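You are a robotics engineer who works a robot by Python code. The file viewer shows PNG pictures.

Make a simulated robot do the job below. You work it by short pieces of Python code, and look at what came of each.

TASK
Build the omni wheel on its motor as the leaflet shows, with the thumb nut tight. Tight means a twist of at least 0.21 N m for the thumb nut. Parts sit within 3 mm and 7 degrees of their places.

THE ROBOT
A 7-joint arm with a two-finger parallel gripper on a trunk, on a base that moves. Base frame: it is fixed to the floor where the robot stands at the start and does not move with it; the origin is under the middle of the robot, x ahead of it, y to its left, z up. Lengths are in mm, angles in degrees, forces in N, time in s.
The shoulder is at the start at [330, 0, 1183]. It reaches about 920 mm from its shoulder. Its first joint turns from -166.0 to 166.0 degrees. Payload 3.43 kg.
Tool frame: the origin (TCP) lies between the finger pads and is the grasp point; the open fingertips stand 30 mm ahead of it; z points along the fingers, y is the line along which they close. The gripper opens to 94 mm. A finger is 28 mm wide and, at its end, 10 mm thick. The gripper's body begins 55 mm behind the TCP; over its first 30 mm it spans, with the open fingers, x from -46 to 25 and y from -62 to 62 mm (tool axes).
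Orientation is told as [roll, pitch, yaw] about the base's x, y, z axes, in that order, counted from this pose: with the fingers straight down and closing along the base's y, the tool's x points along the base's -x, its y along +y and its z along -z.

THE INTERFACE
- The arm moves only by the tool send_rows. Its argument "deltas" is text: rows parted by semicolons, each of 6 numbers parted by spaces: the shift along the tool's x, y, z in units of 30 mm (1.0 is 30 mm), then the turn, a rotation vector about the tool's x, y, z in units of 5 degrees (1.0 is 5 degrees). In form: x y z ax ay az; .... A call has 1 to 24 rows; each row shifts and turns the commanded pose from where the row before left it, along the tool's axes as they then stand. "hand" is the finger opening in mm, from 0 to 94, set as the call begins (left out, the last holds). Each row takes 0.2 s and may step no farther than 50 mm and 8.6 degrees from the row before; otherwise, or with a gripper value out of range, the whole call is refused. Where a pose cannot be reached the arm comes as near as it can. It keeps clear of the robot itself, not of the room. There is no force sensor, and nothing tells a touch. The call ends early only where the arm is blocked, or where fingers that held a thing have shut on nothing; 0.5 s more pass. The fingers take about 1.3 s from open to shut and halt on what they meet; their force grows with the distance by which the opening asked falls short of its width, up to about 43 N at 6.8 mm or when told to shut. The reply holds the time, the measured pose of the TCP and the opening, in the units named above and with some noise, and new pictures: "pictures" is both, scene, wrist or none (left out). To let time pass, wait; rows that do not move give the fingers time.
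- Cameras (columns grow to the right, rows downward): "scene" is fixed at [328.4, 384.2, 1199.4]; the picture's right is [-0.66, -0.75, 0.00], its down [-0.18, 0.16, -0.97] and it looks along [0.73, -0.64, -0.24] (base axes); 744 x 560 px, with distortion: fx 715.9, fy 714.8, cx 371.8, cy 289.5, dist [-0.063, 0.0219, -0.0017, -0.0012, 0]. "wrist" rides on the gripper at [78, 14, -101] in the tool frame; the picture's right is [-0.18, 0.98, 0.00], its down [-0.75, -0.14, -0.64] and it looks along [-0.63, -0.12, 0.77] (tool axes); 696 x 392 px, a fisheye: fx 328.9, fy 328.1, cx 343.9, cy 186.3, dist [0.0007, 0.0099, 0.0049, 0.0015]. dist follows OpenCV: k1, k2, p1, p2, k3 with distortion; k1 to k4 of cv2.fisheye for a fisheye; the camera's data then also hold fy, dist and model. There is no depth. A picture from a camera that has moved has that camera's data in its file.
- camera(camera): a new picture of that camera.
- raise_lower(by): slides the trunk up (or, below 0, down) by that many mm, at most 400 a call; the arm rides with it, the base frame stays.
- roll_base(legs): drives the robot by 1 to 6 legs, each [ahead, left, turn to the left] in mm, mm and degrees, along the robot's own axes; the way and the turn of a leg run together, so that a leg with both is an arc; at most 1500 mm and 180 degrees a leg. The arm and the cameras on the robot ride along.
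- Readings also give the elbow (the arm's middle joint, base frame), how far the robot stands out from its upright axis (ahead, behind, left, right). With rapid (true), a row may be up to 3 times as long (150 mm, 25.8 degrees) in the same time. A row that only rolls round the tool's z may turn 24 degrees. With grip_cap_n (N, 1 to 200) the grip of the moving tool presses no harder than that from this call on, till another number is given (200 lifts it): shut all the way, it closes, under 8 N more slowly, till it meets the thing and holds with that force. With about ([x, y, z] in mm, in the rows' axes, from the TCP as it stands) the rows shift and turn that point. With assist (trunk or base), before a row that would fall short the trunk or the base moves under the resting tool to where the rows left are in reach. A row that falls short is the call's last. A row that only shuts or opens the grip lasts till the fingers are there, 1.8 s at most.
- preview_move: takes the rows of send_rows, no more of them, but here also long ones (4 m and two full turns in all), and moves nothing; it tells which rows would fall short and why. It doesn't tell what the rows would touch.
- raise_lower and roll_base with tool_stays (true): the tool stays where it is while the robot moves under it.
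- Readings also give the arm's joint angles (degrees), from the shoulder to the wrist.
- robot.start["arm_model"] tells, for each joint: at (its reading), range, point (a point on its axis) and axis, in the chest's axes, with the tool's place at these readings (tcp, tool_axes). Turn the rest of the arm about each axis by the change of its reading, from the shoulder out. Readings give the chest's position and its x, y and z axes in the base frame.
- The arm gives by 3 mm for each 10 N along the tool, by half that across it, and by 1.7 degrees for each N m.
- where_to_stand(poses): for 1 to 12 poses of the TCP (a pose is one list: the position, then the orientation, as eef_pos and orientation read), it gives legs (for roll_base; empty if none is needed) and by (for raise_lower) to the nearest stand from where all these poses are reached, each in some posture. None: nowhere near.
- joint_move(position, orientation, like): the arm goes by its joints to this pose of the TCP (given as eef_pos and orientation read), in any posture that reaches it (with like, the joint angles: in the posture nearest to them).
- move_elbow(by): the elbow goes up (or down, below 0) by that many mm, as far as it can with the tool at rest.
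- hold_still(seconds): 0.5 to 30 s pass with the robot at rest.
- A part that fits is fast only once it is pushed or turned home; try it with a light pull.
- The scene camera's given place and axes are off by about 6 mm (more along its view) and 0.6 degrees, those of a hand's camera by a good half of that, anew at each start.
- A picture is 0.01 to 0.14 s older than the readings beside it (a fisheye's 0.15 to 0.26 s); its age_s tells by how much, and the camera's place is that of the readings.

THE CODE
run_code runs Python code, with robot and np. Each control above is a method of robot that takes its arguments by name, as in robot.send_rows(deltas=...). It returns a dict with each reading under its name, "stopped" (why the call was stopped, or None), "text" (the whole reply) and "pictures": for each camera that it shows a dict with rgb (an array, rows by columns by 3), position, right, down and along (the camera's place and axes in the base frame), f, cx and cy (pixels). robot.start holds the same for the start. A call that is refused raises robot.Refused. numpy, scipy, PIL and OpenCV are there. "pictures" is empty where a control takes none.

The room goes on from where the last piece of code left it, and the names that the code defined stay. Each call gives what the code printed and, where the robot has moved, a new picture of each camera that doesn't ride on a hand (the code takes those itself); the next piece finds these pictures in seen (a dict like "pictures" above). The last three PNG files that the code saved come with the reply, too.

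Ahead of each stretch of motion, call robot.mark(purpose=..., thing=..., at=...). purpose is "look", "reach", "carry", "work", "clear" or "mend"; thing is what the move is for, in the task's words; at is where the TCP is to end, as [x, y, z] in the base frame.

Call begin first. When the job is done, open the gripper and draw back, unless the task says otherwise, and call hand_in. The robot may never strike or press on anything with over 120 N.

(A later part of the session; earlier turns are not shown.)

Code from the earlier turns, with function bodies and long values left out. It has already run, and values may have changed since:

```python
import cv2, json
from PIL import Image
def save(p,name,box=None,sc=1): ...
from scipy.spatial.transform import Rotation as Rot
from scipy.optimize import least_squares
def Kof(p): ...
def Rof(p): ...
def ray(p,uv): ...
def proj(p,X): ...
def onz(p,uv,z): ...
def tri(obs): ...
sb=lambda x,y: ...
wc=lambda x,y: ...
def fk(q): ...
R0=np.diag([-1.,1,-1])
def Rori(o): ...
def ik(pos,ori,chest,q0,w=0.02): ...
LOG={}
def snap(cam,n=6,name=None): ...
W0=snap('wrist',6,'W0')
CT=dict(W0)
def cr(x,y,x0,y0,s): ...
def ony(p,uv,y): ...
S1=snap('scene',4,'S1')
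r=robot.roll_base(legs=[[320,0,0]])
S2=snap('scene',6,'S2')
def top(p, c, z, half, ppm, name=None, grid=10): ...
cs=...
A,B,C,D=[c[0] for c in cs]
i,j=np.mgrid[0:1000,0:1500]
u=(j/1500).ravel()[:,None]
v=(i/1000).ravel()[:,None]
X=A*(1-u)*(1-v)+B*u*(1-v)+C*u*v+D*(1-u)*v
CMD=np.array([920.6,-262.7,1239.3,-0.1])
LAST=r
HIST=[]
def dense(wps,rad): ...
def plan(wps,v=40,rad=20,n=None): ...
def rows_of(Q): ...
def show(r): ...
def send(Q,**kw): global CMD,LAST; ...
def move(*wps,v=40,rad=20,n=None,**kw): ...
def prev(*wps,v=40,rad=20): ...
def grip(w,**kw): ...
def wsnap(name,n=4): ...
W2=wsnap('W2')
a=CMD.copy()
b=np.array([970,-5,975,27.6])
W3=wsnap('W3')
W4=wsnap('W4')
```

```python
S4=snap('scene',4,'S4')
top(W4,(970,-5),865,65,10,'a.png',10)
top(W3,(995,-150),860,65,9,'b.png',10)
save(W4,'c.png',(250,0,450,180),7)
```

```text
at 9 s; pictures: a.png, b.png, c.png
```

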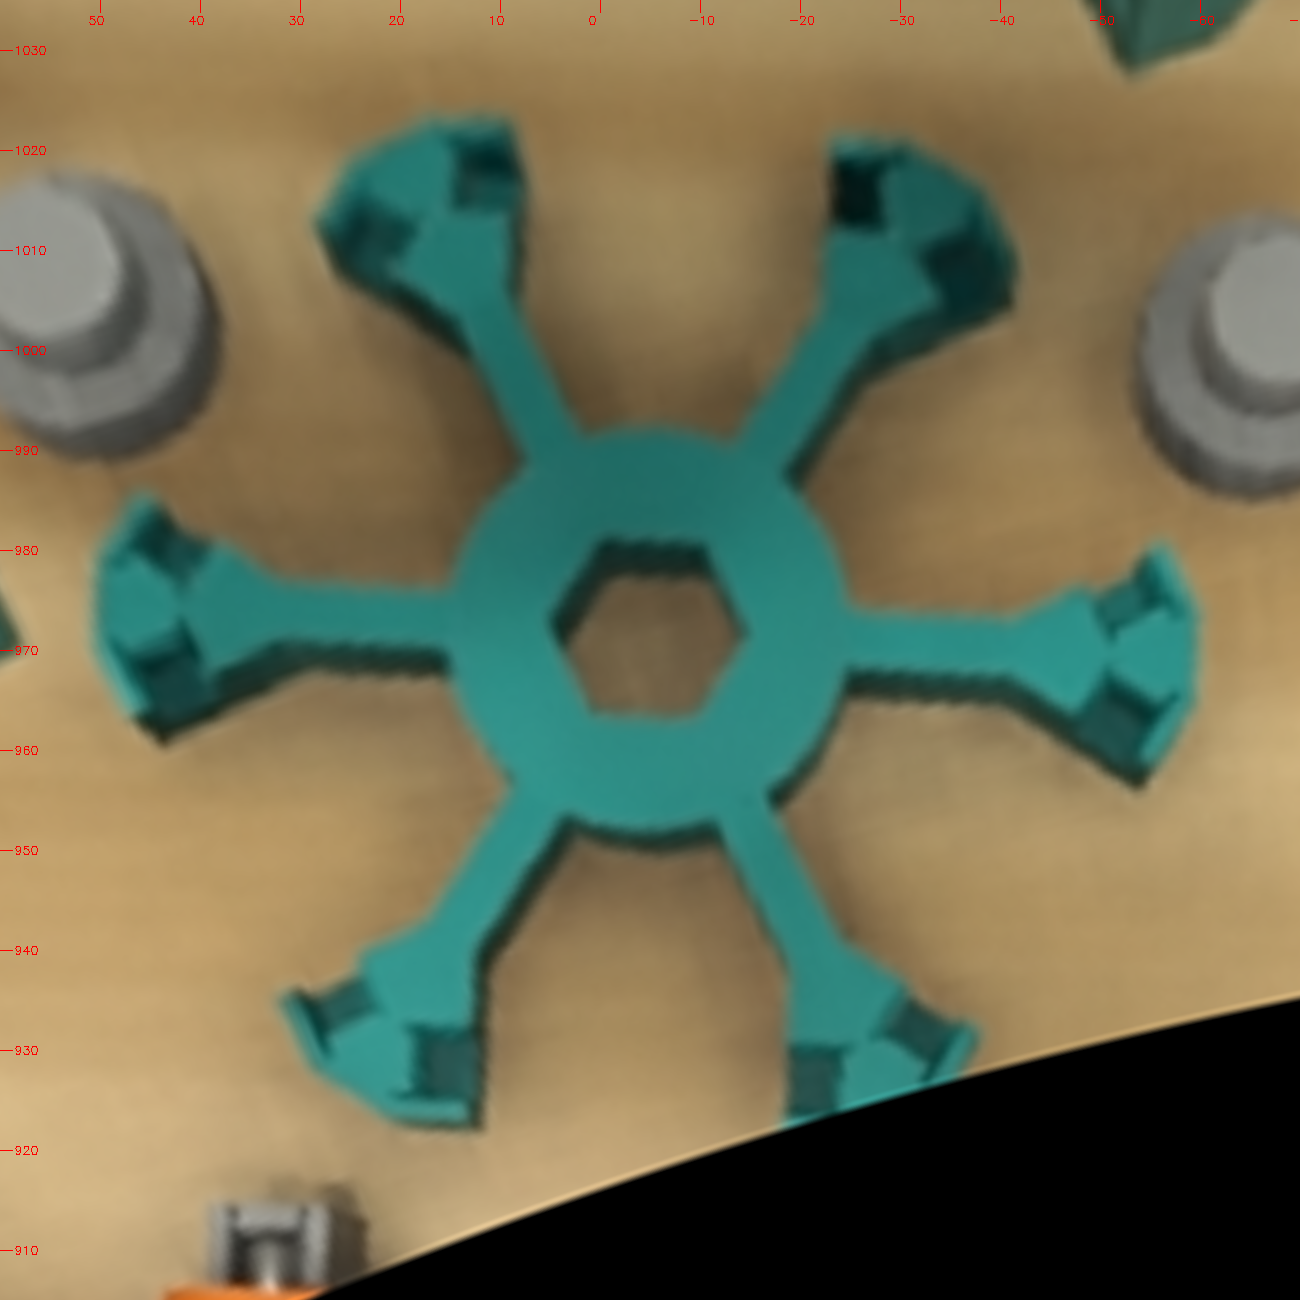

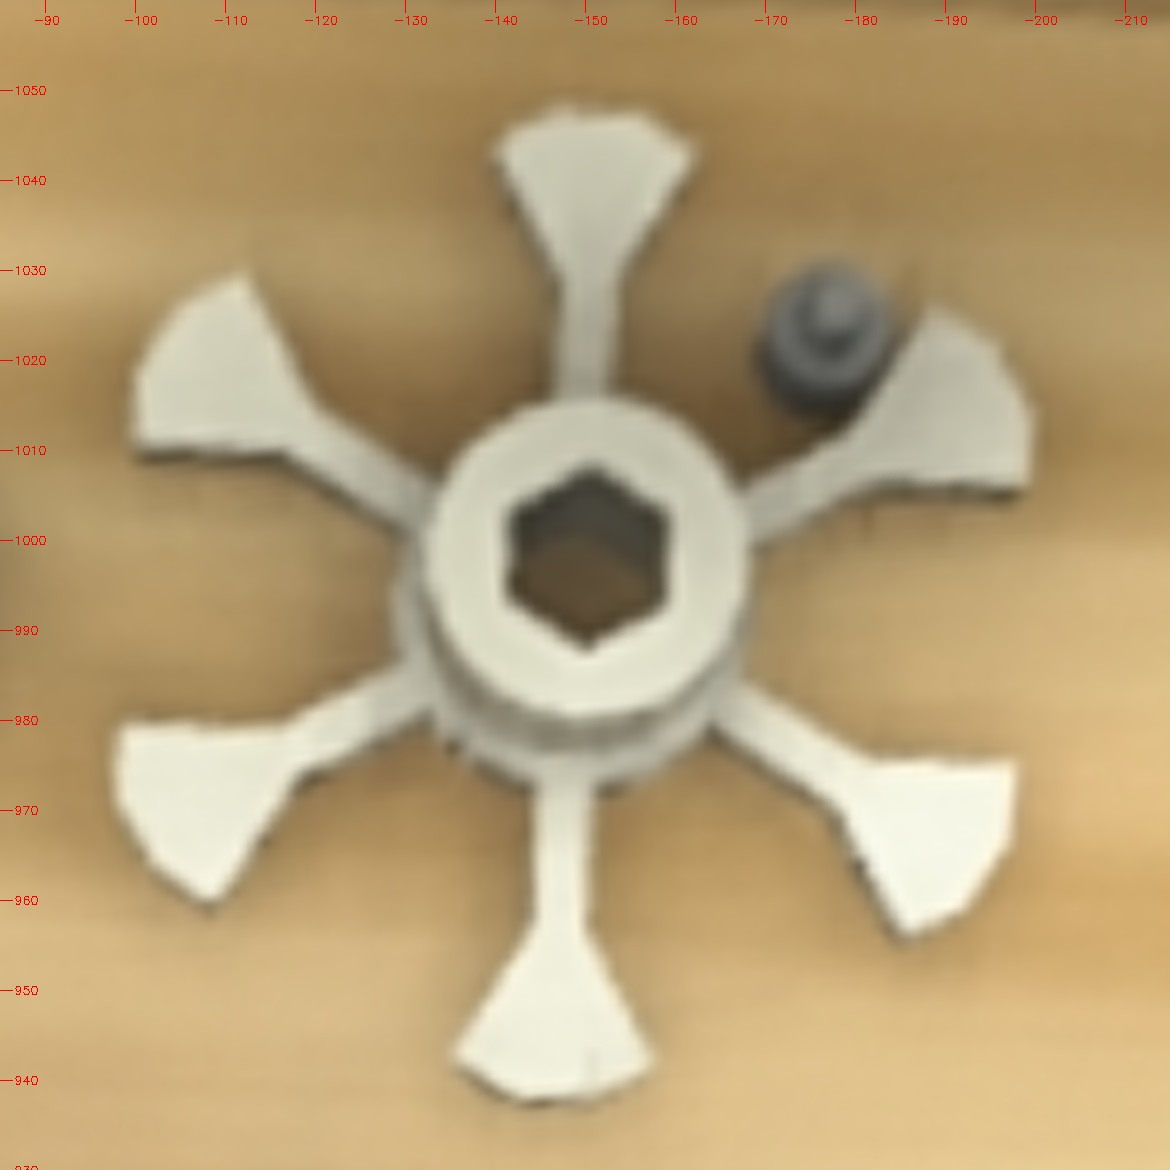

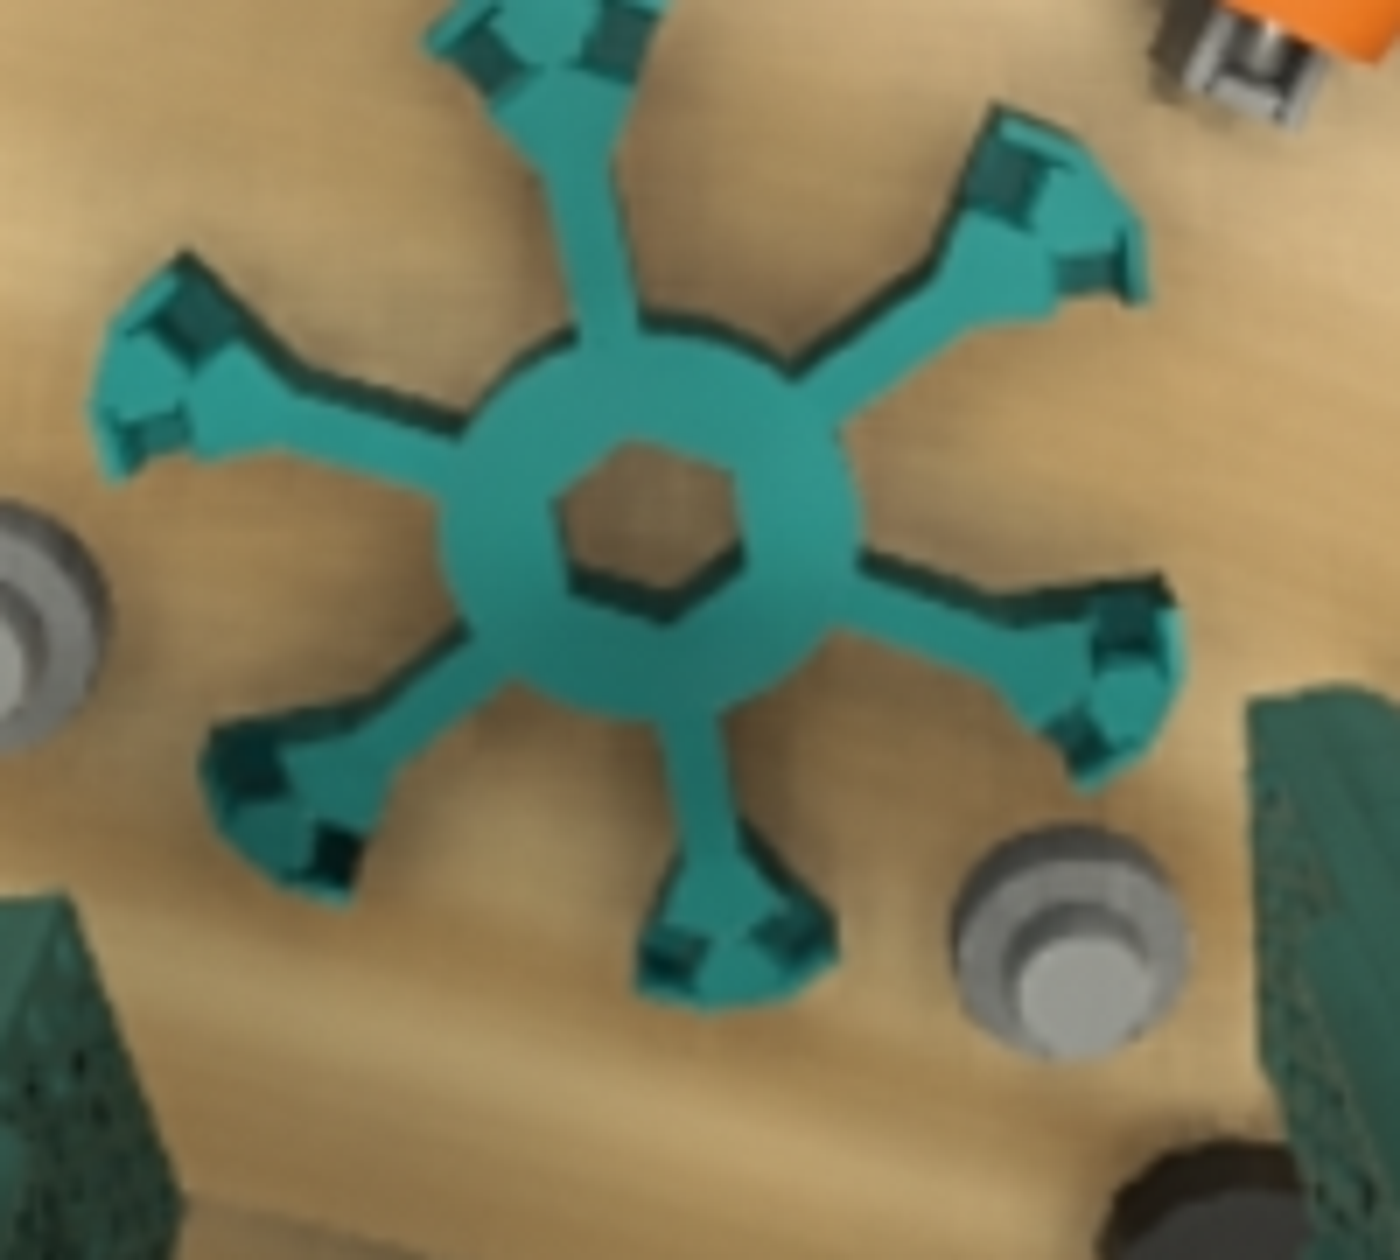

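```python
from scipy.ndimage import map_coordinates, gaussian_filter1d
def seg(a,b,n,sgn=1):
    a=np.array(a,float);b=np.array(b,float);t=(b-a)/np.linalg.norm(b-a)
    P=a+np.linspace(0,1,n)[:,None]*(b-a);return P,np.tile(sgn*np.array([t[1],-t[0]]),(n,1))
def arc(r,a0,a1,n,sgn=1):
    a=np.radians(np.linspace(a0,a1,n));U=np.c_[np.cos(a),np.sin(a)];return r*U,sgn*U
def rot2(a): a=np.radians(a);return np.array([[np.cos(a),-np.sin(a)],[np.sin(a),np.cos(a)]])
def cat(L): return np.vstack([l[0] for l in L]),np.vstack([l[1] for l in L])
def rt(E,a): return E[0]@rot2(a).T,E[1]@rot2(a).T
def six(E): return cat([rt(E,60*k) for k in range(6)])
def hexe(ap,sgn=-1,n=4): return six(rt(seg([ap,-3],[ap,3],n,sgn),30))
def spokes(V,k,r0=23):
    sw=V[k+'sw'];pw=V[k+'pw'];ro=V[k+'ro']
    L=[seg([r0,-sw],[33,-sw],5),seg([33,sw],[r0,sw],5),seg([ro,-2.5],[ro,2.5],3)]
    e=39.5 if k=='t' else 46
    L+=[rt(seg([35,pw],[e,pw],3),30),rt(seg([e,-pw],[35,-pw],3),30)]
    return six(cat(L))
def lift(E,pose,dz=0):
    Rm=Rot.from_euler('zxy',[pose[3],*(pose[4:6] if len(pose)>4 else (0,0))],degrees=True).as_matrix()
    return np.c_[E[0],np.full(len(E[0]),dz)]@Rm.T+np.array(pose[:3]),np.c_[E[1],np.zeros(len(E[0]))]@Rm.T
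def TN(E): # point, tangent, outward
    P,N=E;return P,np.cross([0,0,1.],N),N
def mkcam(p,pos,M):
    q={k:p[k] for k in('f','fy','cx','cy','dist','model','rgb')};q['position']=pos;q['right'],q['down'],q['along']=M.T;return q
rv=lambda v:Rot.from_rotvec(np.radians(v)).as_matrix()
def toolcam(V,p): return mkcam(p,CT['position']+V['wc'][:3],rv(V['wc'][3:])@Rof(CT))
def toolpose(V,name):
    p=LOG[name];d=V.get('d'+name,np.zeros(6));return p['Pt']+d[:3],rv(d[3:])@p['Rt']
def cam(V,name):
    if name[0]=='T': return toolcam(V,LOG[name[1:]])
    p=LOG[name]
    if p['model']!='fisheye': return mkcam(p,p['position']+V['sc'][:3],rv(V['sc'][3:])@Rof(p))
    P,Rt=toolpose(V,name);c=toolcam(V,p);return mkcam(p,P+Rt@c['position'],Rt@Rof(c))
def imnormal(c,P,T,N):
    u=proj(c,P);t=proj(c,P+.1*T)-u;t/=np.linalg.norm(t,axis=1,keepdims=True);n=np.c_[t[:,1],-t[:,0]]
    n*=np.sign(((proj(c,P+.1*N)-u)*n).sum(1))[:,None];return u,t,n
def findedge(c,P,T,N,ch,rad,thr=6):
    u,t,n=imnormal(c,P,T,N);s=np.arange(-rad-1,rad+1.01,.125)
    pr=0
    for o in(-.7,0,.7):
        xy=u[:,None]+s[None,:,None]*n[:,None]+o*t[:,None]
        pr=pr+np.stack([map_coordinates(c['rgb'][...,k],[xy[...,1],xy[...,0]],order=1,mode='nearest') for k in range(3)],-1)/3
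    g=-gaussian_filter1d(pr,3.5,axis=1,order=1)*8
    g=np.linalg.norm(g,axis=2)/1.7 if ch is None else g@np.array(ch,float)
    gi=g[:,8:-8];k=gi.argmax(1);ok=(k>0)&(k<gi.shape[1]-1)&(gi.max(1)>thr)
    H,Wd=c['rgb'].shape[:2];ok&=(u[:,0]>3)&(u[:,0]<Wd-4)&(u[:,1]>3)&(u[:,1]<H-4)
    return u+s[8:-8][k][:,None]*n,n,ok
def gripmask(p):
    if 'mask' in p: return p['mask']
    c=toolcam(V,p);m=np.zeros((392,696),np.uint8);w=p['w']/2
    for sg in(-1,1):
        for (z0,z1,th) in((31,8,12),(12,-50,20)):
            X=np.array([[x,sg*y,z] for x in(-15,15) for y in(w-1.5,w+th) for z in np.linspace(z0,z1,5)])
            cv2.fillConvexPoly(m,cv2.convexHull(proj(c,X).round().astype(np.int32)),1)
    cv2.fillPoly(m,[np.array([(150,259),(350,246),(540,218),(570,285),(600,392),(115,392)])],1)
    p['mask']=m;return m
def facing(c,P,N):
    d=c['position']-P;return (d*N).sum(1)/np.linalg.norm(d,axis=1)
class Term:
    def __init__(s,view,model,ch=None,sel=None,w=1,thr=6,mask=True): s.view=view;s.model=model;s.ch=ch;s.sel=sel;s.w=w;s.thr=thr;s.mask=mask
    def measure(s,V,rad):
        c=cam(V,s.view);P,T,N=s.model(V);s.u,s.n,s.ok=findedge(c,P,T,N,s.ch,rad,s.thr)
        if s.sel: s.ok&=s.sel(c,P,N)
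        if s.mask and c['model']=='fisheye':
            m=gripmask(LOG[s.view.lstrip('T')]);i=np.clip(s.u.round().astype(int),0,[695,391]);s.ok&=m[i[:,1],i[:,0]]==0
    def res(s,V,c=None,P=None):
        if not s.ok.any(): return np.zeros(0)
        if P is None: P=s.model(V)[0]
        return ((proj(c or cam(V,s.view),P[s.ok])-s.u[s.ok])*s.n[s.ok]).sum(1)
def solve(V,terms,free,prior={},rads=(4,2.5,1.5),meas=None,verbose=True):
    sz=[np.size(V[k]) for k in free]
    def un(x):
        U=dict(V);i=0
        for k,n in zip(free,sz): U[k]=x[i:i+n].copy() if np.ndim(V[k]) else float(x[i]);i+=n
        return U
    def f(x):
        U=un(x);cs={};ms={};out=[]
        for t in terms:
            if t.view not in cs: cs[t.view]=cam(U,t.view)
            if t.model not in ms: ms[t.model]=t.model(U)[0]
            r=t.res(U,cs[t.view],ms[t.model]);out.append(t.w*np.sign(r)*np.sqrt(np.log1p((r/.5)**2)))
        for k,(mu,sd) in prior.items():
            if k in free: out.append(np.atleast_1d((U[k]-np.array(mu))/np.array(sd)))
        return np.concatenate(out)
    for rad in rads:
        for t in (terms if meas is None else meas): t.measure(V,rad)
        s=least_squares(f,np.concatenate([np.atleast_1d(V[k]).astype(float) for k in free]),x_scale='jac',max_nfev=15,ftol=1e-5)
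        V.update(un(s.x))
    sd=np.sqrt(np.diag(np.linalg.pinv(s.jac.T@s.jac)));SD=un(sd)
    if verbose:
        for k in free: print(k,np.round(V[k],2),'+-',np.round(SD[k],2))
        o={}
        for t in terms: o.setdefault(t.view,[]).append(t.res(V))
        print({k:(len(np.concatenate(v)),round(float(np.median(np.abs(np.concatenate(v)))*1.48),2)) for k,v in o.items() if len(np.concatenate(v))})
def overlay(V,terms,view,name,box=None,sc=5):
    c=cam(V,view);ts=[t for t in terms if t.view==view]
    if box is None:
        a=np.vstack([proj(c,t.model(V)[0]) for t in ts]);box=(int(max(0,a[:,0].min()-12)),int(max(0,a[:,1].min()-12)),int(min(c['rgb'].shape[1],a[:,0].max()+12)),int(min(c['rgb'].shape[0],a[:,1].max()+12)))
        sc=max(2,min(14,int(1200/max(box[2]-box[0],box[3]-box[1]))))
    im=cv2.resize(c['rgb'][box[1]:box[3],box[0]:box[2]].astype(np.uint8),None,fx=sc,fy=sc,interpolation=cv2.INTER_CUBIC)
    for t in ts:
        U=proj(c,t.model(V)[0]);ok=getattr(t,'ok',np.ones(len(U),bool))
        for u,o in zip(U,ok): cv2.circle(im,tuple(int(round(x)) for x in (u-box[:2]+.5)*sc-.5),2 if o else 1,(255,0,0) if o else (0,0,255),-1)
    Image.fromarray(im).save(name)
W0['w']=94.2
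V=dict(wc=np.zeros(6),sc=np.zeros(6),fo=np.zeros(3),fhw=13.3,fpad=0.,teal=np.array([972.3,-4.8,865,27.6]),tsw=3.,tpw=15.5,tro=55.,tap=8.7,trd=20.,tth=9.,
 white=np.array([992.7,-148.7,860,-2.4]),wsw=3.,wpw=15.5,wro=55.,wap=8.7,wrb=17.,whb=14.,washer=np.array([976,85,860.]),war=16.,wah=4.)
def fingers(w):
    def m(V):
        P=[];T=[];N=[];h=V['fhw']
        for sg in(-1,1):
            y=sg*(w/2+V['fpad'])
            for x in np.linspace(-h+2,h-2,12): P.append([x,y,30]);T.append([1,0,0]);N.append([0,0,1])
            for z in np.linspace(12,28,8): P.append([-h,y,z]);T.append([0,0,1]);N.append([-1,0,0])
            for dy in (1,1.7,2.4): P.append([h,y+sg*dy,30]);T.append([0,1,0]);N.append([0,0,1])
        return np.array(P)+V['fo'],np.array(T,float),np.array(N,float)
    return m
FT=[Term('T'+n,fingers(LOG[n]['w']),(-1,0,0),mask=False) for n in('W0','W2','W3','W4')]
# start from clicked corners
obs=[((13.3,-47.1,30),cr(714,76,140,120,7)),((-13.3,-47.1,30),cr(841,382,140,120,7)),((13.3,47.1,30),cr(119,95,430,85,7)),((-13.3,47.1,30),cr(123,440,430,85,7))]
s=least_squares(lambda x:np.r_[np.concatenate([proj(toolcam({'wc':x},W0),np.array(X))-u for X,u in obs])*2,x/[3,3,3,.35,.35,.35]],np.zeros(6));print(s.x,s.fun);V['wc']=s.x
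PRI={'wc':(0,[3,3,3,.4,.4,.4]),'sc':(0,[8,8,8,.7,.7,.7]),'fo':(0,.5),'fpad':(0,.7)}
solve(V,FT,['wc','fhw','fpad'],PRI,rads=(3,1.5))
overlay(V,FT,'TW4','a.png')
```

```text
[ 0.38 -0.53  2.12  0.22 -0.02 -0.29] [ 0.33 -0.01 -0.06  0.51 -0.01 -0.52 -0.25  0.05  0.13 -0.18  0.71  0.62 -0.06 -0.83]
wc [ 1.1  -0.73  0.33  0.07  0.05 -0.25] +- [0.79 0.65 0.84 0.2  0.31 0.12]
fhw 13.59 +- 0.09
fpad 0.53 +- 0.24
{'TW0': (42, 0.19), 'TW2': (36, 0.2), 'TW3': (43, 0.19), 'TW4': (44, 0.19)}
at 9 s; pictures: a.png
```

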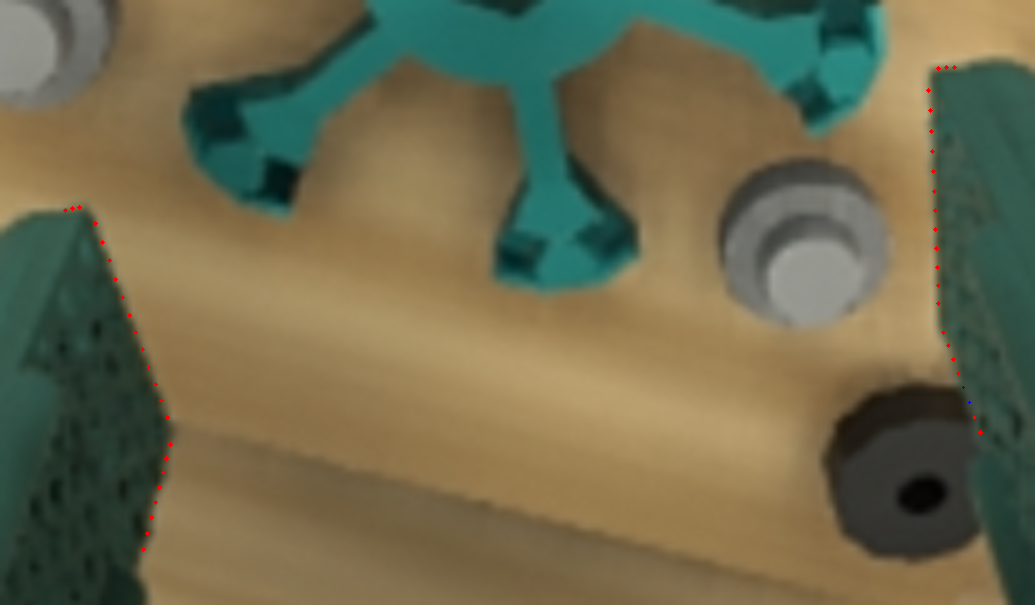

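```python
def tealE(V): return cat([spokes(V,'t'),six(arc(V['trd'],16,44,4)),hexe(V['tap'])])
def mk(Ef,key,dz=lambda V:0): return lambda V:TN(lift(Ef(V),list(V[key])+([0] if len(V[key])==3 else []),dz(V)))
away=lambda c,P,N:facing(c,P,N)<0.0
tow=lambda c,P,N:facing(c,P,N)>0.03
def wide(h,px=2.5):
    def f(c,P,N): return facing(c,P,N)*h*c['f']/np.linalg.norm(P-c['position'],axis=1)>px
    return f
def tealterms(views,key='teal',bottom=True):
    a=mk(tealE,key);b=mk(tealE,key,lambda V:-V['tth']);L=[]
    for v in views:
        L+=[Term(v,a,(-1,0,0),away),Term(v,a,(0,.5,.5),wide(9))]
        if bottom: L+=[Term(v,b,(-1,0,0),tow)]
    return L
whE=lambda V:spokes(V,'w',27)
bossE=lambda V:cat([arc(V['wrb'],0,350,36),hexe(V['wap'])])
def whiteterms(views,key='white'):
    a=mk(whE,key);b=mk(bossE,key,lambda V:V['whb'])
    return [Term(v,m,(0,0,1),thr=12) for v in views for m in(a,b)]
waM=mk(lambda V:cat([arc(V['war'],0,345,24),arc(V['wah'],0,330,12,-1)]),'washer')
vs=['W2','W3','W4']
TT=tealterms(vs);WT=whiteterms(vs);AT=[Term(v,waM,(0,0,1),thr=12) for v in vs]
for v in vs: V['d'+v]=np.zeros(6);PRI['d'+v]=(0,[.4,.4,.4,.08,.08,.08])
solve(V,TT+WT+AT,['teal','white','washer'],PRI,rads=(3,2))
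solve(V,FT+TT+WT+AT,['wc','fo','fhw','fpad','teal','white','washer','tsw','tpw','tro','tap','trd','tth','wsw','wpw','wro','wap','wrb','whb','war','wah']+['d'+v for v in vs],PRI,rads=(2,1.2))
overlay(V,TT+WT+AT,'W4','a.png');overlay(V,TT+WT+AT,'W3','b.png')
```

```text
teal [970.92  -5.93 865.07  27.5 ] +- [0.1  0.06 0.26 0.07]
white [ 992.26 -149.79  858.8    -2.49] +- [0.08 0.05 0.16 0.07]
washer [972.95  90.26 857.66] +- [0.69 1.47 2.21]
{'W2': (341, 0.39), 'W3': (274, 0.22), 'W4': (249, 0.4)}
wc [ 1.72  0.09  0.87  0.21 -0.27 -0.14] +- [0.67 0.56 0.86 0.09 0.11 0.07]
fo [-0.01  0.33 -0.02] +- [0.49 0.48 0.49]
fhw 13.57 +- 0.09
fpad 0.52 +- 0.24
teal [970.29  -5.89 864.06  27.29] +- [0.89 0.67 1.43 0.09]
white [ 994.8  -149.63  859.22   -2.62] +- [0.89 0.63 1.23 0.1 ]
washer [975.17  89.   860.13] +- [1.49 2.38 3.79]
tsw 2.83 +- 0.04
tpw 15.84 +- 0.08
tro 55.03 +- 0.23
tap 8.89 +- 0.07
trd 19.96 +- 0.1
tth 8.89 +- 0.18
wsw 2.98 +- 0.05
wpw 15.58 +- 0.07
wro 55.07 +- 0.16
wap 8.51 +- 0.07
wrb 17.1 +- 0.07
whb 13.25 +- 0.15
war 15.88 +- 0.18
wah 4.14 +- 0.17
dW2 [ 0.08  0.19  0.15  0.07 -0.02  0.05] +- [0.37 0.37 0.38 0.06 0.07 0.05]
dW3 [ 0.9   0.07  0.3   0.   -0.14 -0.03] +- [0.31 0.3  0.29 0.06 0.07 0.05]
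dW4 [-0.99 -0.26 -0.45 -0.06  0.12 -0.09] +- [0.33 0.35 0.35 0.07 0.07 0.06]
{'TW0': (41, 0.27), 'TW2': (35, 0.27), 'TW3': (43, 0.13), 'TW4': (43, 0.24), 'W2': (371, 0.19), 'W3': (388, 0.14), 'W4': (310, 0.16)}
at 9 s; pictures: a.png, b.png
```

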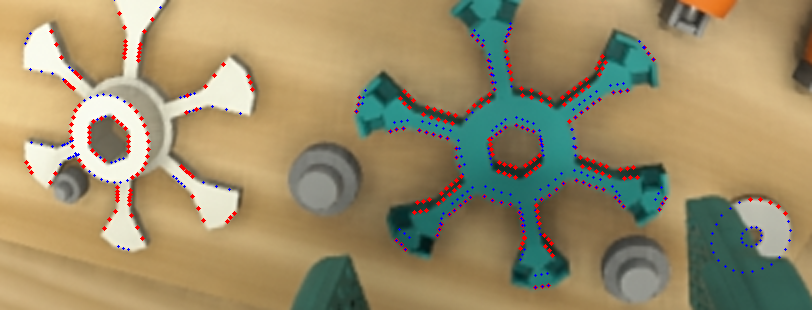

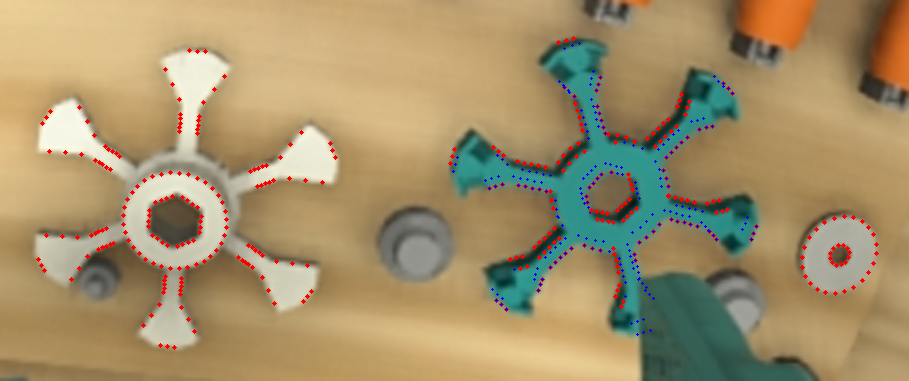

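```python
BIAS=np.array([.4,.3,-.6])
def nominal(p):
    if 'Pn' not in p:
        c=p['cmd'];p['Pn']=c[:3]+.2*(p['Pt']-c[:3]-BIAS)+.2*(p['eef']-c[:3]-BIAS)
        Rc=Rori([0,0,c[3]]);e=.25*Rot.from_matrix(p['Rt']@Rc.T).as_rotvec()+.25*Rot.from_matrix(Rori(p['ori'])@Rc.T).as_rotvec()
        p['Rn']=Rot.from_rotvec(e).as_matrix()@Rc
    return p['Pn'],p['Rn']
def toolpose(V,name):
    P,R_=nominal(LOG[name]);d=V.get('d'+name,np.zeros(6));return P+d[:3],rv(d[3:])@R_
def addview(v,s=.4): V['d'+v]=np.zeros(6);PRI['d'+v]=(0,[s,s,s,.08,.08,.08])
move([970,-6,912,27.4],hand=72)
W5=wsnap('W5');S5=snap('scene',4,'S5');addview('W5');vs.append('W5')
T5=tealterms(['W5']);Wh5=whiteterms(['W5'])
solve(V,T5+Wh5,['dW5'],PRI,rads=(3,2))
TT+=T5;WT+=Wh5
for v in vs[:3]: solve(V,[t for t in TT+WT if t.view==v],['d'+v],{},rads=(3,2),verbose=False)
SH=['tsw','tpw','tro','tap','trd','tth','wsw','wpw','wro','wap','wrb','whb','war','wah']
solve(V,FT+TT+WT+AT,['wc','fo','fhw','fpad','teal','white','washer']+SH+['d'+v for v in vs],PRI,rads=(1.5,1.2))
save(W5,'a.png',None,2)
```

```text
t 9.9 eef [970.4, -5.0, 913.4] [0.1, -0.1, 27.5] w 71.8 cmd [970.   -6.  912.   27.4] q [-62.5, 74.2, 107.8, 121.2, -67.1, -83.9, -90.2] chest [650.7, -0.6, 1281.6]  
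W5 Pt [970.21  -4.15 912.35] [ 0.11 -0.13 27.61]
dW5 [ 1.3   1.81 -2.84  0.21  0.01  0.26] +- [0.08 0.06 0.12 0.05 0.07 0.03]
{'W5': (281, 0.33)}
wc [ 1.45 -0.04  0.48  0.18 -0.07 -0.17] +- [0.64 0.53 0.85 0.07 0.08 0.06]
fo [ 0.08  0.31 -0.01] +- [0.48 0.48 0.49]
fhw 13.58 +- 0.09
fpad 0.55 +- 0.24
teal [968.18  -7.75 868.    27.18] +- [0.76 0.58 1.13 0.08]
white [ 992.53 -150.55  863.07   -2.63] +- [0.78 0.56 1.06 0.08]
washer [972.09  84.34 866.98] +- [1.28 2.09 3.3 ]
tsw 2.77 +- 0.03
tpw 15.68 +- 0.06
tro 54.48 +- 0.18
tap 8.88 +- 0.05
trd 19.76 +- 0.07
tth 9.3 +- 0.11
wsw 2.97 +- 0.03
wpw 15.5 +- 0.05
wro 54.67 +- 0.12
wap 8.55 +- 0.05
wrb 17.0 +- 0.05
whb 13.09 +- 0.08
war 15.61 +- 0.16
wah 4.09 +- 0.17
dW2 [ 0.34  0.45 -0.17  0.02 -0.07  0.05] +- [0.36 0.37 0.37 0.06 0.06 0.05]
dW3 [ 0.14 -0.52  0.77 -0.03 -0.03 -0.07] +- [0.29 0.28 0.27 0.06 0.07 0.05]
dW4 [-0.66 -0.37  0.11 -0.08  0.11 -0.2 ] +- [0.26 0.26 0.27 0.06 0.07 0.05]
dW5 [ 0.17  0.43 -0.7   0.08 -0.02  0.15] +- [0.27 0.28 0.3  0.06 0.07 0.05]
{'TW0': (41, 0.26), 'TW2': (35, 0.28), 'TW3': (43, 0.11), 'TW4': (43, 0.22), 'W2': (369, 0.24), 'W3': (391, 0.13), 'W4': (377, 0.13), 'W5': (361, 0.13)}
at 10 s; pictures: scene, a.png
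```

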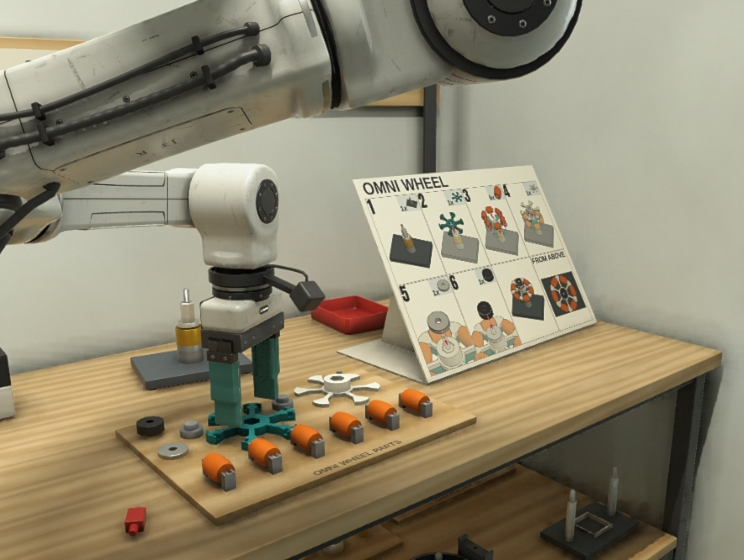

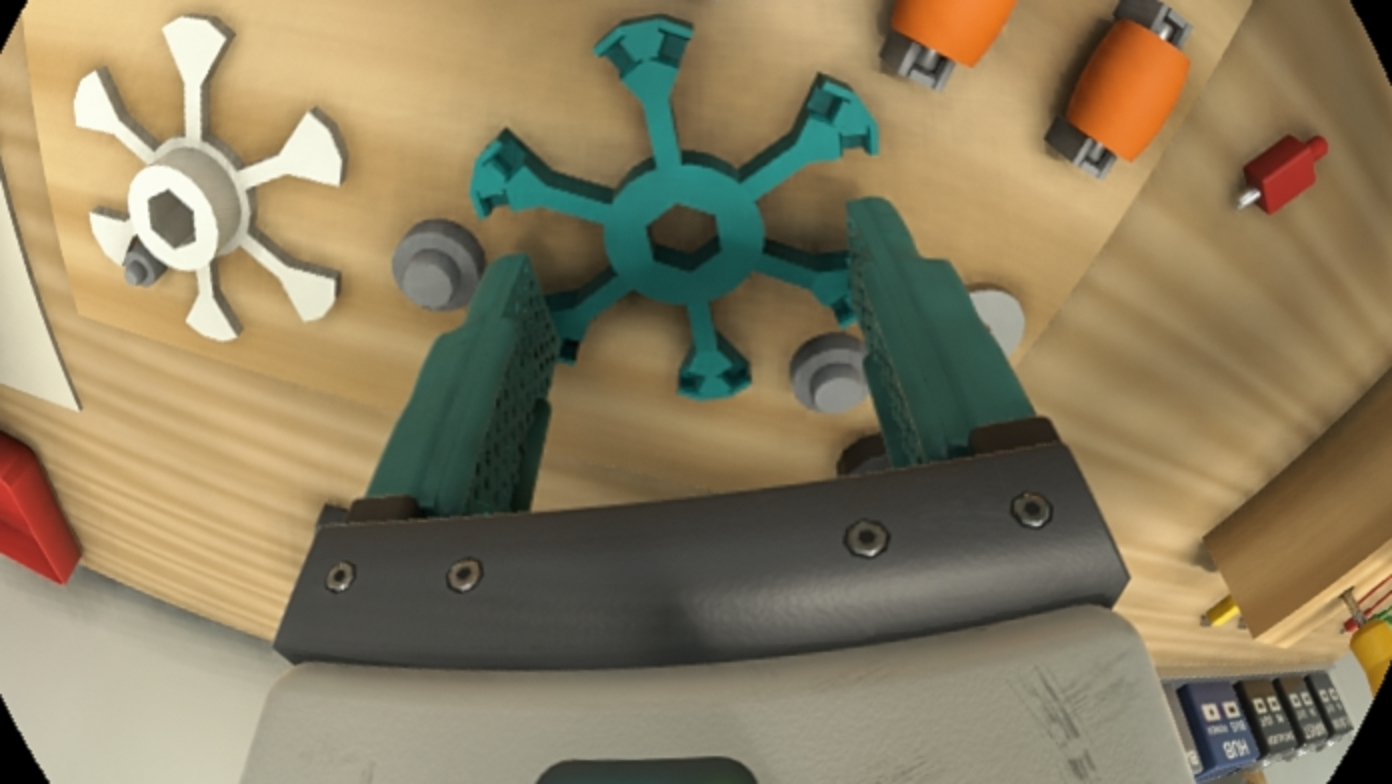

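```python
def sfing(wv):
    w=LOG[wv]['w']
    def m(V):
        P=[];T=[];N=[];h=V['fhw'];y=w/2+V['fpad']
        for x in np.linspace(-h+3,h-3,8): P.append([x,-y,30]);T.append([1,0,0]);N.append([0,0,1])
        for z in np.linspace(12,27,6): P.append([-h,-y,z]);T.append([0,0,1]);N.append([-1,0,0])
        for z in np.linspace(12,27,6): P.append([h,y,z]);T.append([0,0,1]);N.append([1,0,0])
        Pn,Rn=toolpose(V,wv)
        return (np.array(P)+V['fo'])@Rn.T+Pn,np.array(T,float)@Rn.T,np.array(N,float)@Rn.T
    return m
obs=[(V['teal'][:3],cr(683,435,195,385,12)),(V['white'][:3]+[0,0,V['whb']],cr(521,183,285,360,10)),(V['washer']-[0,0,3],sb(292,715))]
s=least_squares(lambda x:np.r_[np.concatenate([proj(cam({'sc':x},'S2'),np.array(X))-u for X,u in obs[:2]])*2,x/[8,8,8,.7,.7,.7]],np.zeros(6));print(s.x,s.fun);V['sc']=s.x
ST=tealterms(['S2'])+whiteterms(['S2'])+[Term('S2',waM,(0,0,1),thr=12)]
SF=[Term('S'+k,sfing('W'+k),(-1,0,0),thr=15) for k in '245']
solve(V,ST+SF,['sc'],PRI,rads=(3,2,1.5))
ALL=FT+TT+WT+AT+ST+SF
solve(V,ALL,['sc','wc','fo','fhw','fpad','teal','white','washer']+SH+['d'+v for v in vs],PRI,rads=(1.5,1.2))
overlay(V,ST,'S2','a.png');overlay(V,SF,'S5','b.png');overlay(V,SF,'S2','c.png')
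```

```text
[-2.19 -0.04  0.99  0.12  0.02 -0.48] [-0.18 -0.08  0.22  0.08 -0.27 -0.    0.12  0.17  0.03 -0.68]
sc [-11.92  -4.07   4.86   0.57  -0.19  -0.05] +- [1.27 1.16 1.12 0.05 0.06 0.1 ]
{'S2': (327, 0.18), 'S4': (17, 1.12), 'S5': (16, 0.55)}
sc [-9.29 -2.99  2.93  0.47 -0.25 -0.22] +- [1.97 1.63 1.7  0.09 0.08 0.14]
wc [ 1.64  0.08 -0.    0.2  -0.05 -0.15] +- [0.53 0.5  0.59 0.06 0.07 0.06]
fo [0.03 0.29 0.01] +- [0.48 0.47 0.49]
fhw 13.63 +- 0.07
fpad 0.72 +- 0.11
teal [967.88  -7.9  868.61  27.17] +- [0.57 0.54 0.65 0.07]
white [ 992.15 -150.64  863.75   -2.63] +- [0.6  0.55 0.65 0.08]
washer [971.59  83.65 868.28] +- [0.62 0.65 0.78]
tsw 2.77 +- 0.03
tpw 15.68 +- 0.04
tro 54.44 +- 0.11
tap 8.89 +- 0.05
trd 19.75 +- 0.05
tth 9.34 +- 0.09
wsw 2.97 +- 0.03
wpw 15.49 +- 0.05
wro 54.65 +- 0.1
wap 8.54 +- 0.05
wrb 16.98 +- 0.05
whb 13.09 +- 0.07
war 15.57 +- 0.11
wah 4.09 +- 0.17
dW2 [ 0.33  0.45 -0.26  0.03 -0.09  0.06] +- [0.35 0.35 0.35 0.06 0.06 0.05]
dW3 [ 0.15 -0.5   0.8  -0.03 -0.03 -0.07] +- [0.29 0.28 0.26 0.06 0.07 0.05]
dW4 [-0.58 -0.28 -0.01 -0.14  0.13 -0.22] +- [0.26 0.26 0.25 0.06 0.07 0.05]
dW5 [ 0.12  0.34 -0.54  0.11 -0.02  0.16] +- [0.27 0.27 0.29 0.06 0.06 0.05]
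{'TW0': (41, 0.27), 'TW2': (35, 0.26), 'TW3': (43, 0.11), 'TW4': (43, 0.12), 'W2': (369, 0.24), 'W3': (391, 0.12), 'W4': (377, 0.12), 'W5': (361, 0.12), 'S2': (320, 0.11), 'S4': (17, 0.62), 'S5': (15, 0.84)}
at 10 s; pictures: a.png, b.png, c.png
```

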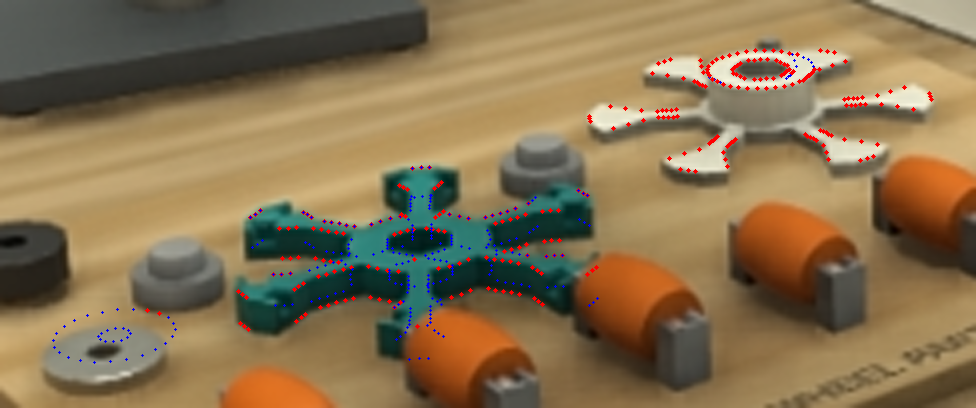

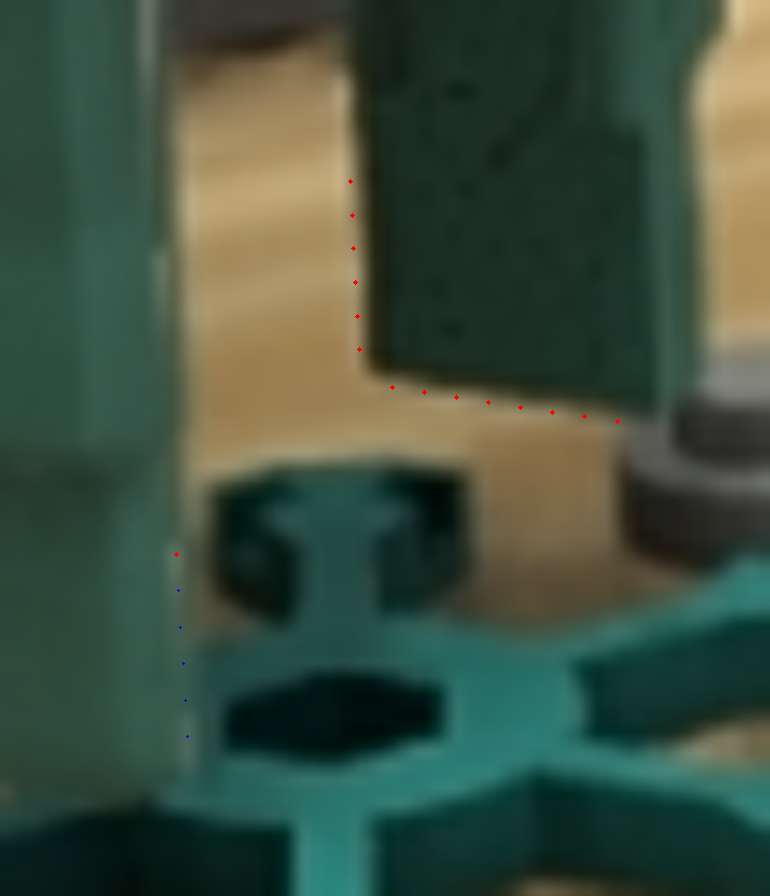

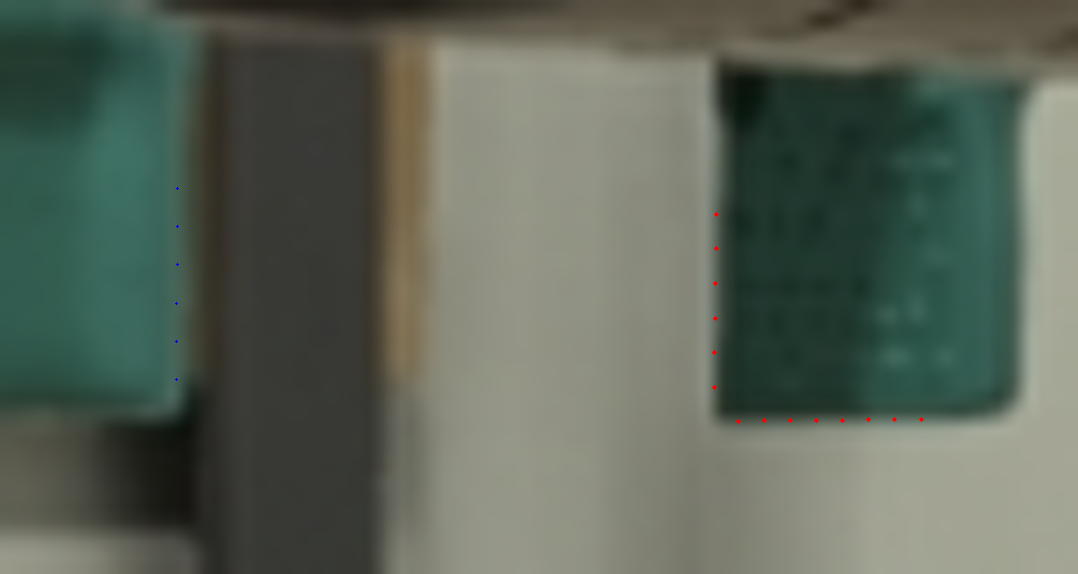

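```python
GAM=2.2;LIN={}
def findedge(c,P,T,N,ch,rad,thr=6):
    u,t,n=imnormal(c,P,T,N);s=np.arange(-rad-1,rad+1.01,.125)
    key=(id(c['rgb']),GAM)
    if key not in LIN: LIN[key]=((c['rgb']/255.)**GAM,c['rgb'])
    L=LIN[key][0];pr=0
    for o in(-.7,0,.7):
        xy=u[:,None]+s[None,:,None]*n[:,None]+o*t[:,None]
        pr=pr+np.stack([map_coordinates(L[...,k],[xy[...,1],xy[...,0]],order=1,mode='nearest') for k in range(3)],-1)/3
    g=-gaussian_filter1d(pr,3.5,axis=1,order=1)*8*(255/GAM*(pr.mean(1,keepdims=True)+.003)**(1/GAM-1))
    g=np.linalg.norm(g,axis=2)/1.7 if ch is None else g@np.array(ch,float)
    gi=g[:,8:-8];k=gi.argmax(1);ok=(k>0)&(k<gi.shape[1]-1)&(gi.max(1)>thr)
    H,Wd=c['rgb'].shape[:2];ok&=(u[:,0]>3)&(u[:,0]<Wd-4)&(u[:,1]>3)&(u[:,1]<H-4)
    return u+s[8:-8][k][:,None]*n,n,ok
V['washer']=tri([(cam(V,'S2'),sb(292,715)),(cam(V,'W3'),proj(cam(V,'W3'),V['washer']))])[0];print(V['washer'])
solve(V,ALL,['sc','wc','fo','fhw','fpad','teal','white','washer']+SH+['d'+v for v in vs],PRI,rads=(1.5,1.2))
P,R_=toolpose(V,'W5');print(R_.T@(V['teal'][:3]-P)-V['fo'])
```

```text
[972.91  86.29 864.  ]
sc [-10.35  -3.41   4.76   0.57  -0.22  -0.17] +- [1.94 1.63 1.66 0.09 0.08 0.14]
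wc [ 1.82 -0.13 -0.02  0.17 -0.13 -0.15] +- [0.53 0.5  0.59 0.06 0.07 0.06]
fo [0.02 0.16 0.02] +- [0.48 0.47 0.49]
fhw 13.75 +- 0.07
fpad 0.58 +- 0.11
teal [968.3   -7.85 869.14  27.19] +- [0.57 0.54 0.64 0.07]
white [ 992.47 -150.72  863.7    -2.64] +- [0.6  0.55 0.65 0.08]
washer [973.32  86.56 863.88] +- [0.61 0.6  0.68]
tsw 2.95 +- 0.03
tpw 15.55 +- 0.04
tro 54.7 +- 0.11
tap 8.67 +- 0.05
trd 19.96 +- 0.06
tth 10.36 +- 0.09
wsw 2.76 +- 0.03
wpw 15.68 +- 0.05
wro 54.5 +- 0.1
wap 8.79 +- 0.05
wrb 16.85 +- 0.05
whb 13.05 +- 0.07
war 15.54 +- 0.1
wah 4.46 +- 0.14
dW2 [ 0.17  0.45 -0.24  0.01 -0.08  0.05] +- [0.35 0.35 0.35 0.06 0.06 0.05]
dW3 [ 0.13 -0.64  0.64 -0.03 -0.05 -0.06] +- [0.29 0.28 0.26 0.06 0.07 0.05]
dW4 [-0.52 -0.24  0.06 -0.14  0.11 -0.21] +- [0.26 0.26 0.25 0.06 0.07 0.05]
dW5 [ 0.24  0.43 -0.47  0.11  0.    0.18] +- [0.27 0.27 0.29 0.06 0.06 0.05]
{'TW0': (41, 0.11), 'TW2': (35, 0.11), 'TW3': (43, 0.09), 'TW4': (43, 0.26), 'W2': (373, 0.25), 'W3': (388, 0.11), 'W4': (373, 0.12), 'W5': (348, 0.11), 'S2': (339, 0.12), 'S4': (17, 0.79), 'S5': (15, 0.51)}
[ 3.01 -1.82 42.96]
at 10 s; pictures: none, as the robot has not moved
```

```python
GAM=1.7
robot.mark(purpose='reach',thing='teal wheel hub',at=[968.2,-8.6,890.7])
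move([968.2,-8.6,903,27.2],[968.2,-8.6,890.7,27.2],v=12,rad=4)
W6=wsnap('W6');S6=snap('scene',4,'S6')
grip(0,grip_cap_n=25)
W7=wsnap('W7')
save(W6,'a.png',(200,10,520,270),4);save(W7,'b.png',(200,10,520,270),4)
```

```text
t 11.2 eef [969.0, -7.9, 891.1] [0.2, -0.2, 27.1] w 71.8 cmd [968.2  -8.6 890.7  27.2] q [-62.0, 73.1, 110.3, 119.8, -65.0, -81.9, -89.9] chest [650.8, -0.6, 1281.2]  
W6 Pt [969.29  -6.94 892.07] [ 0.16 -0.08 27.13]
t 16.4 eef [969.2, -7.9, 891.3] [0.1, -0.1, 27.1] w 57.7 cmd [968.2  -8.6 890.7  27.2] q [-62.0, 73.1, 110.2, 119.7, -65.1, -81.9, -89.8] chest [650.7, -0.6, 1281.3]  
W7 Pt [969.54  -6.82 892.21] [ 0.14 -0.04 27.12]
at 17 s; pictures: scene, a.png, b.png
```

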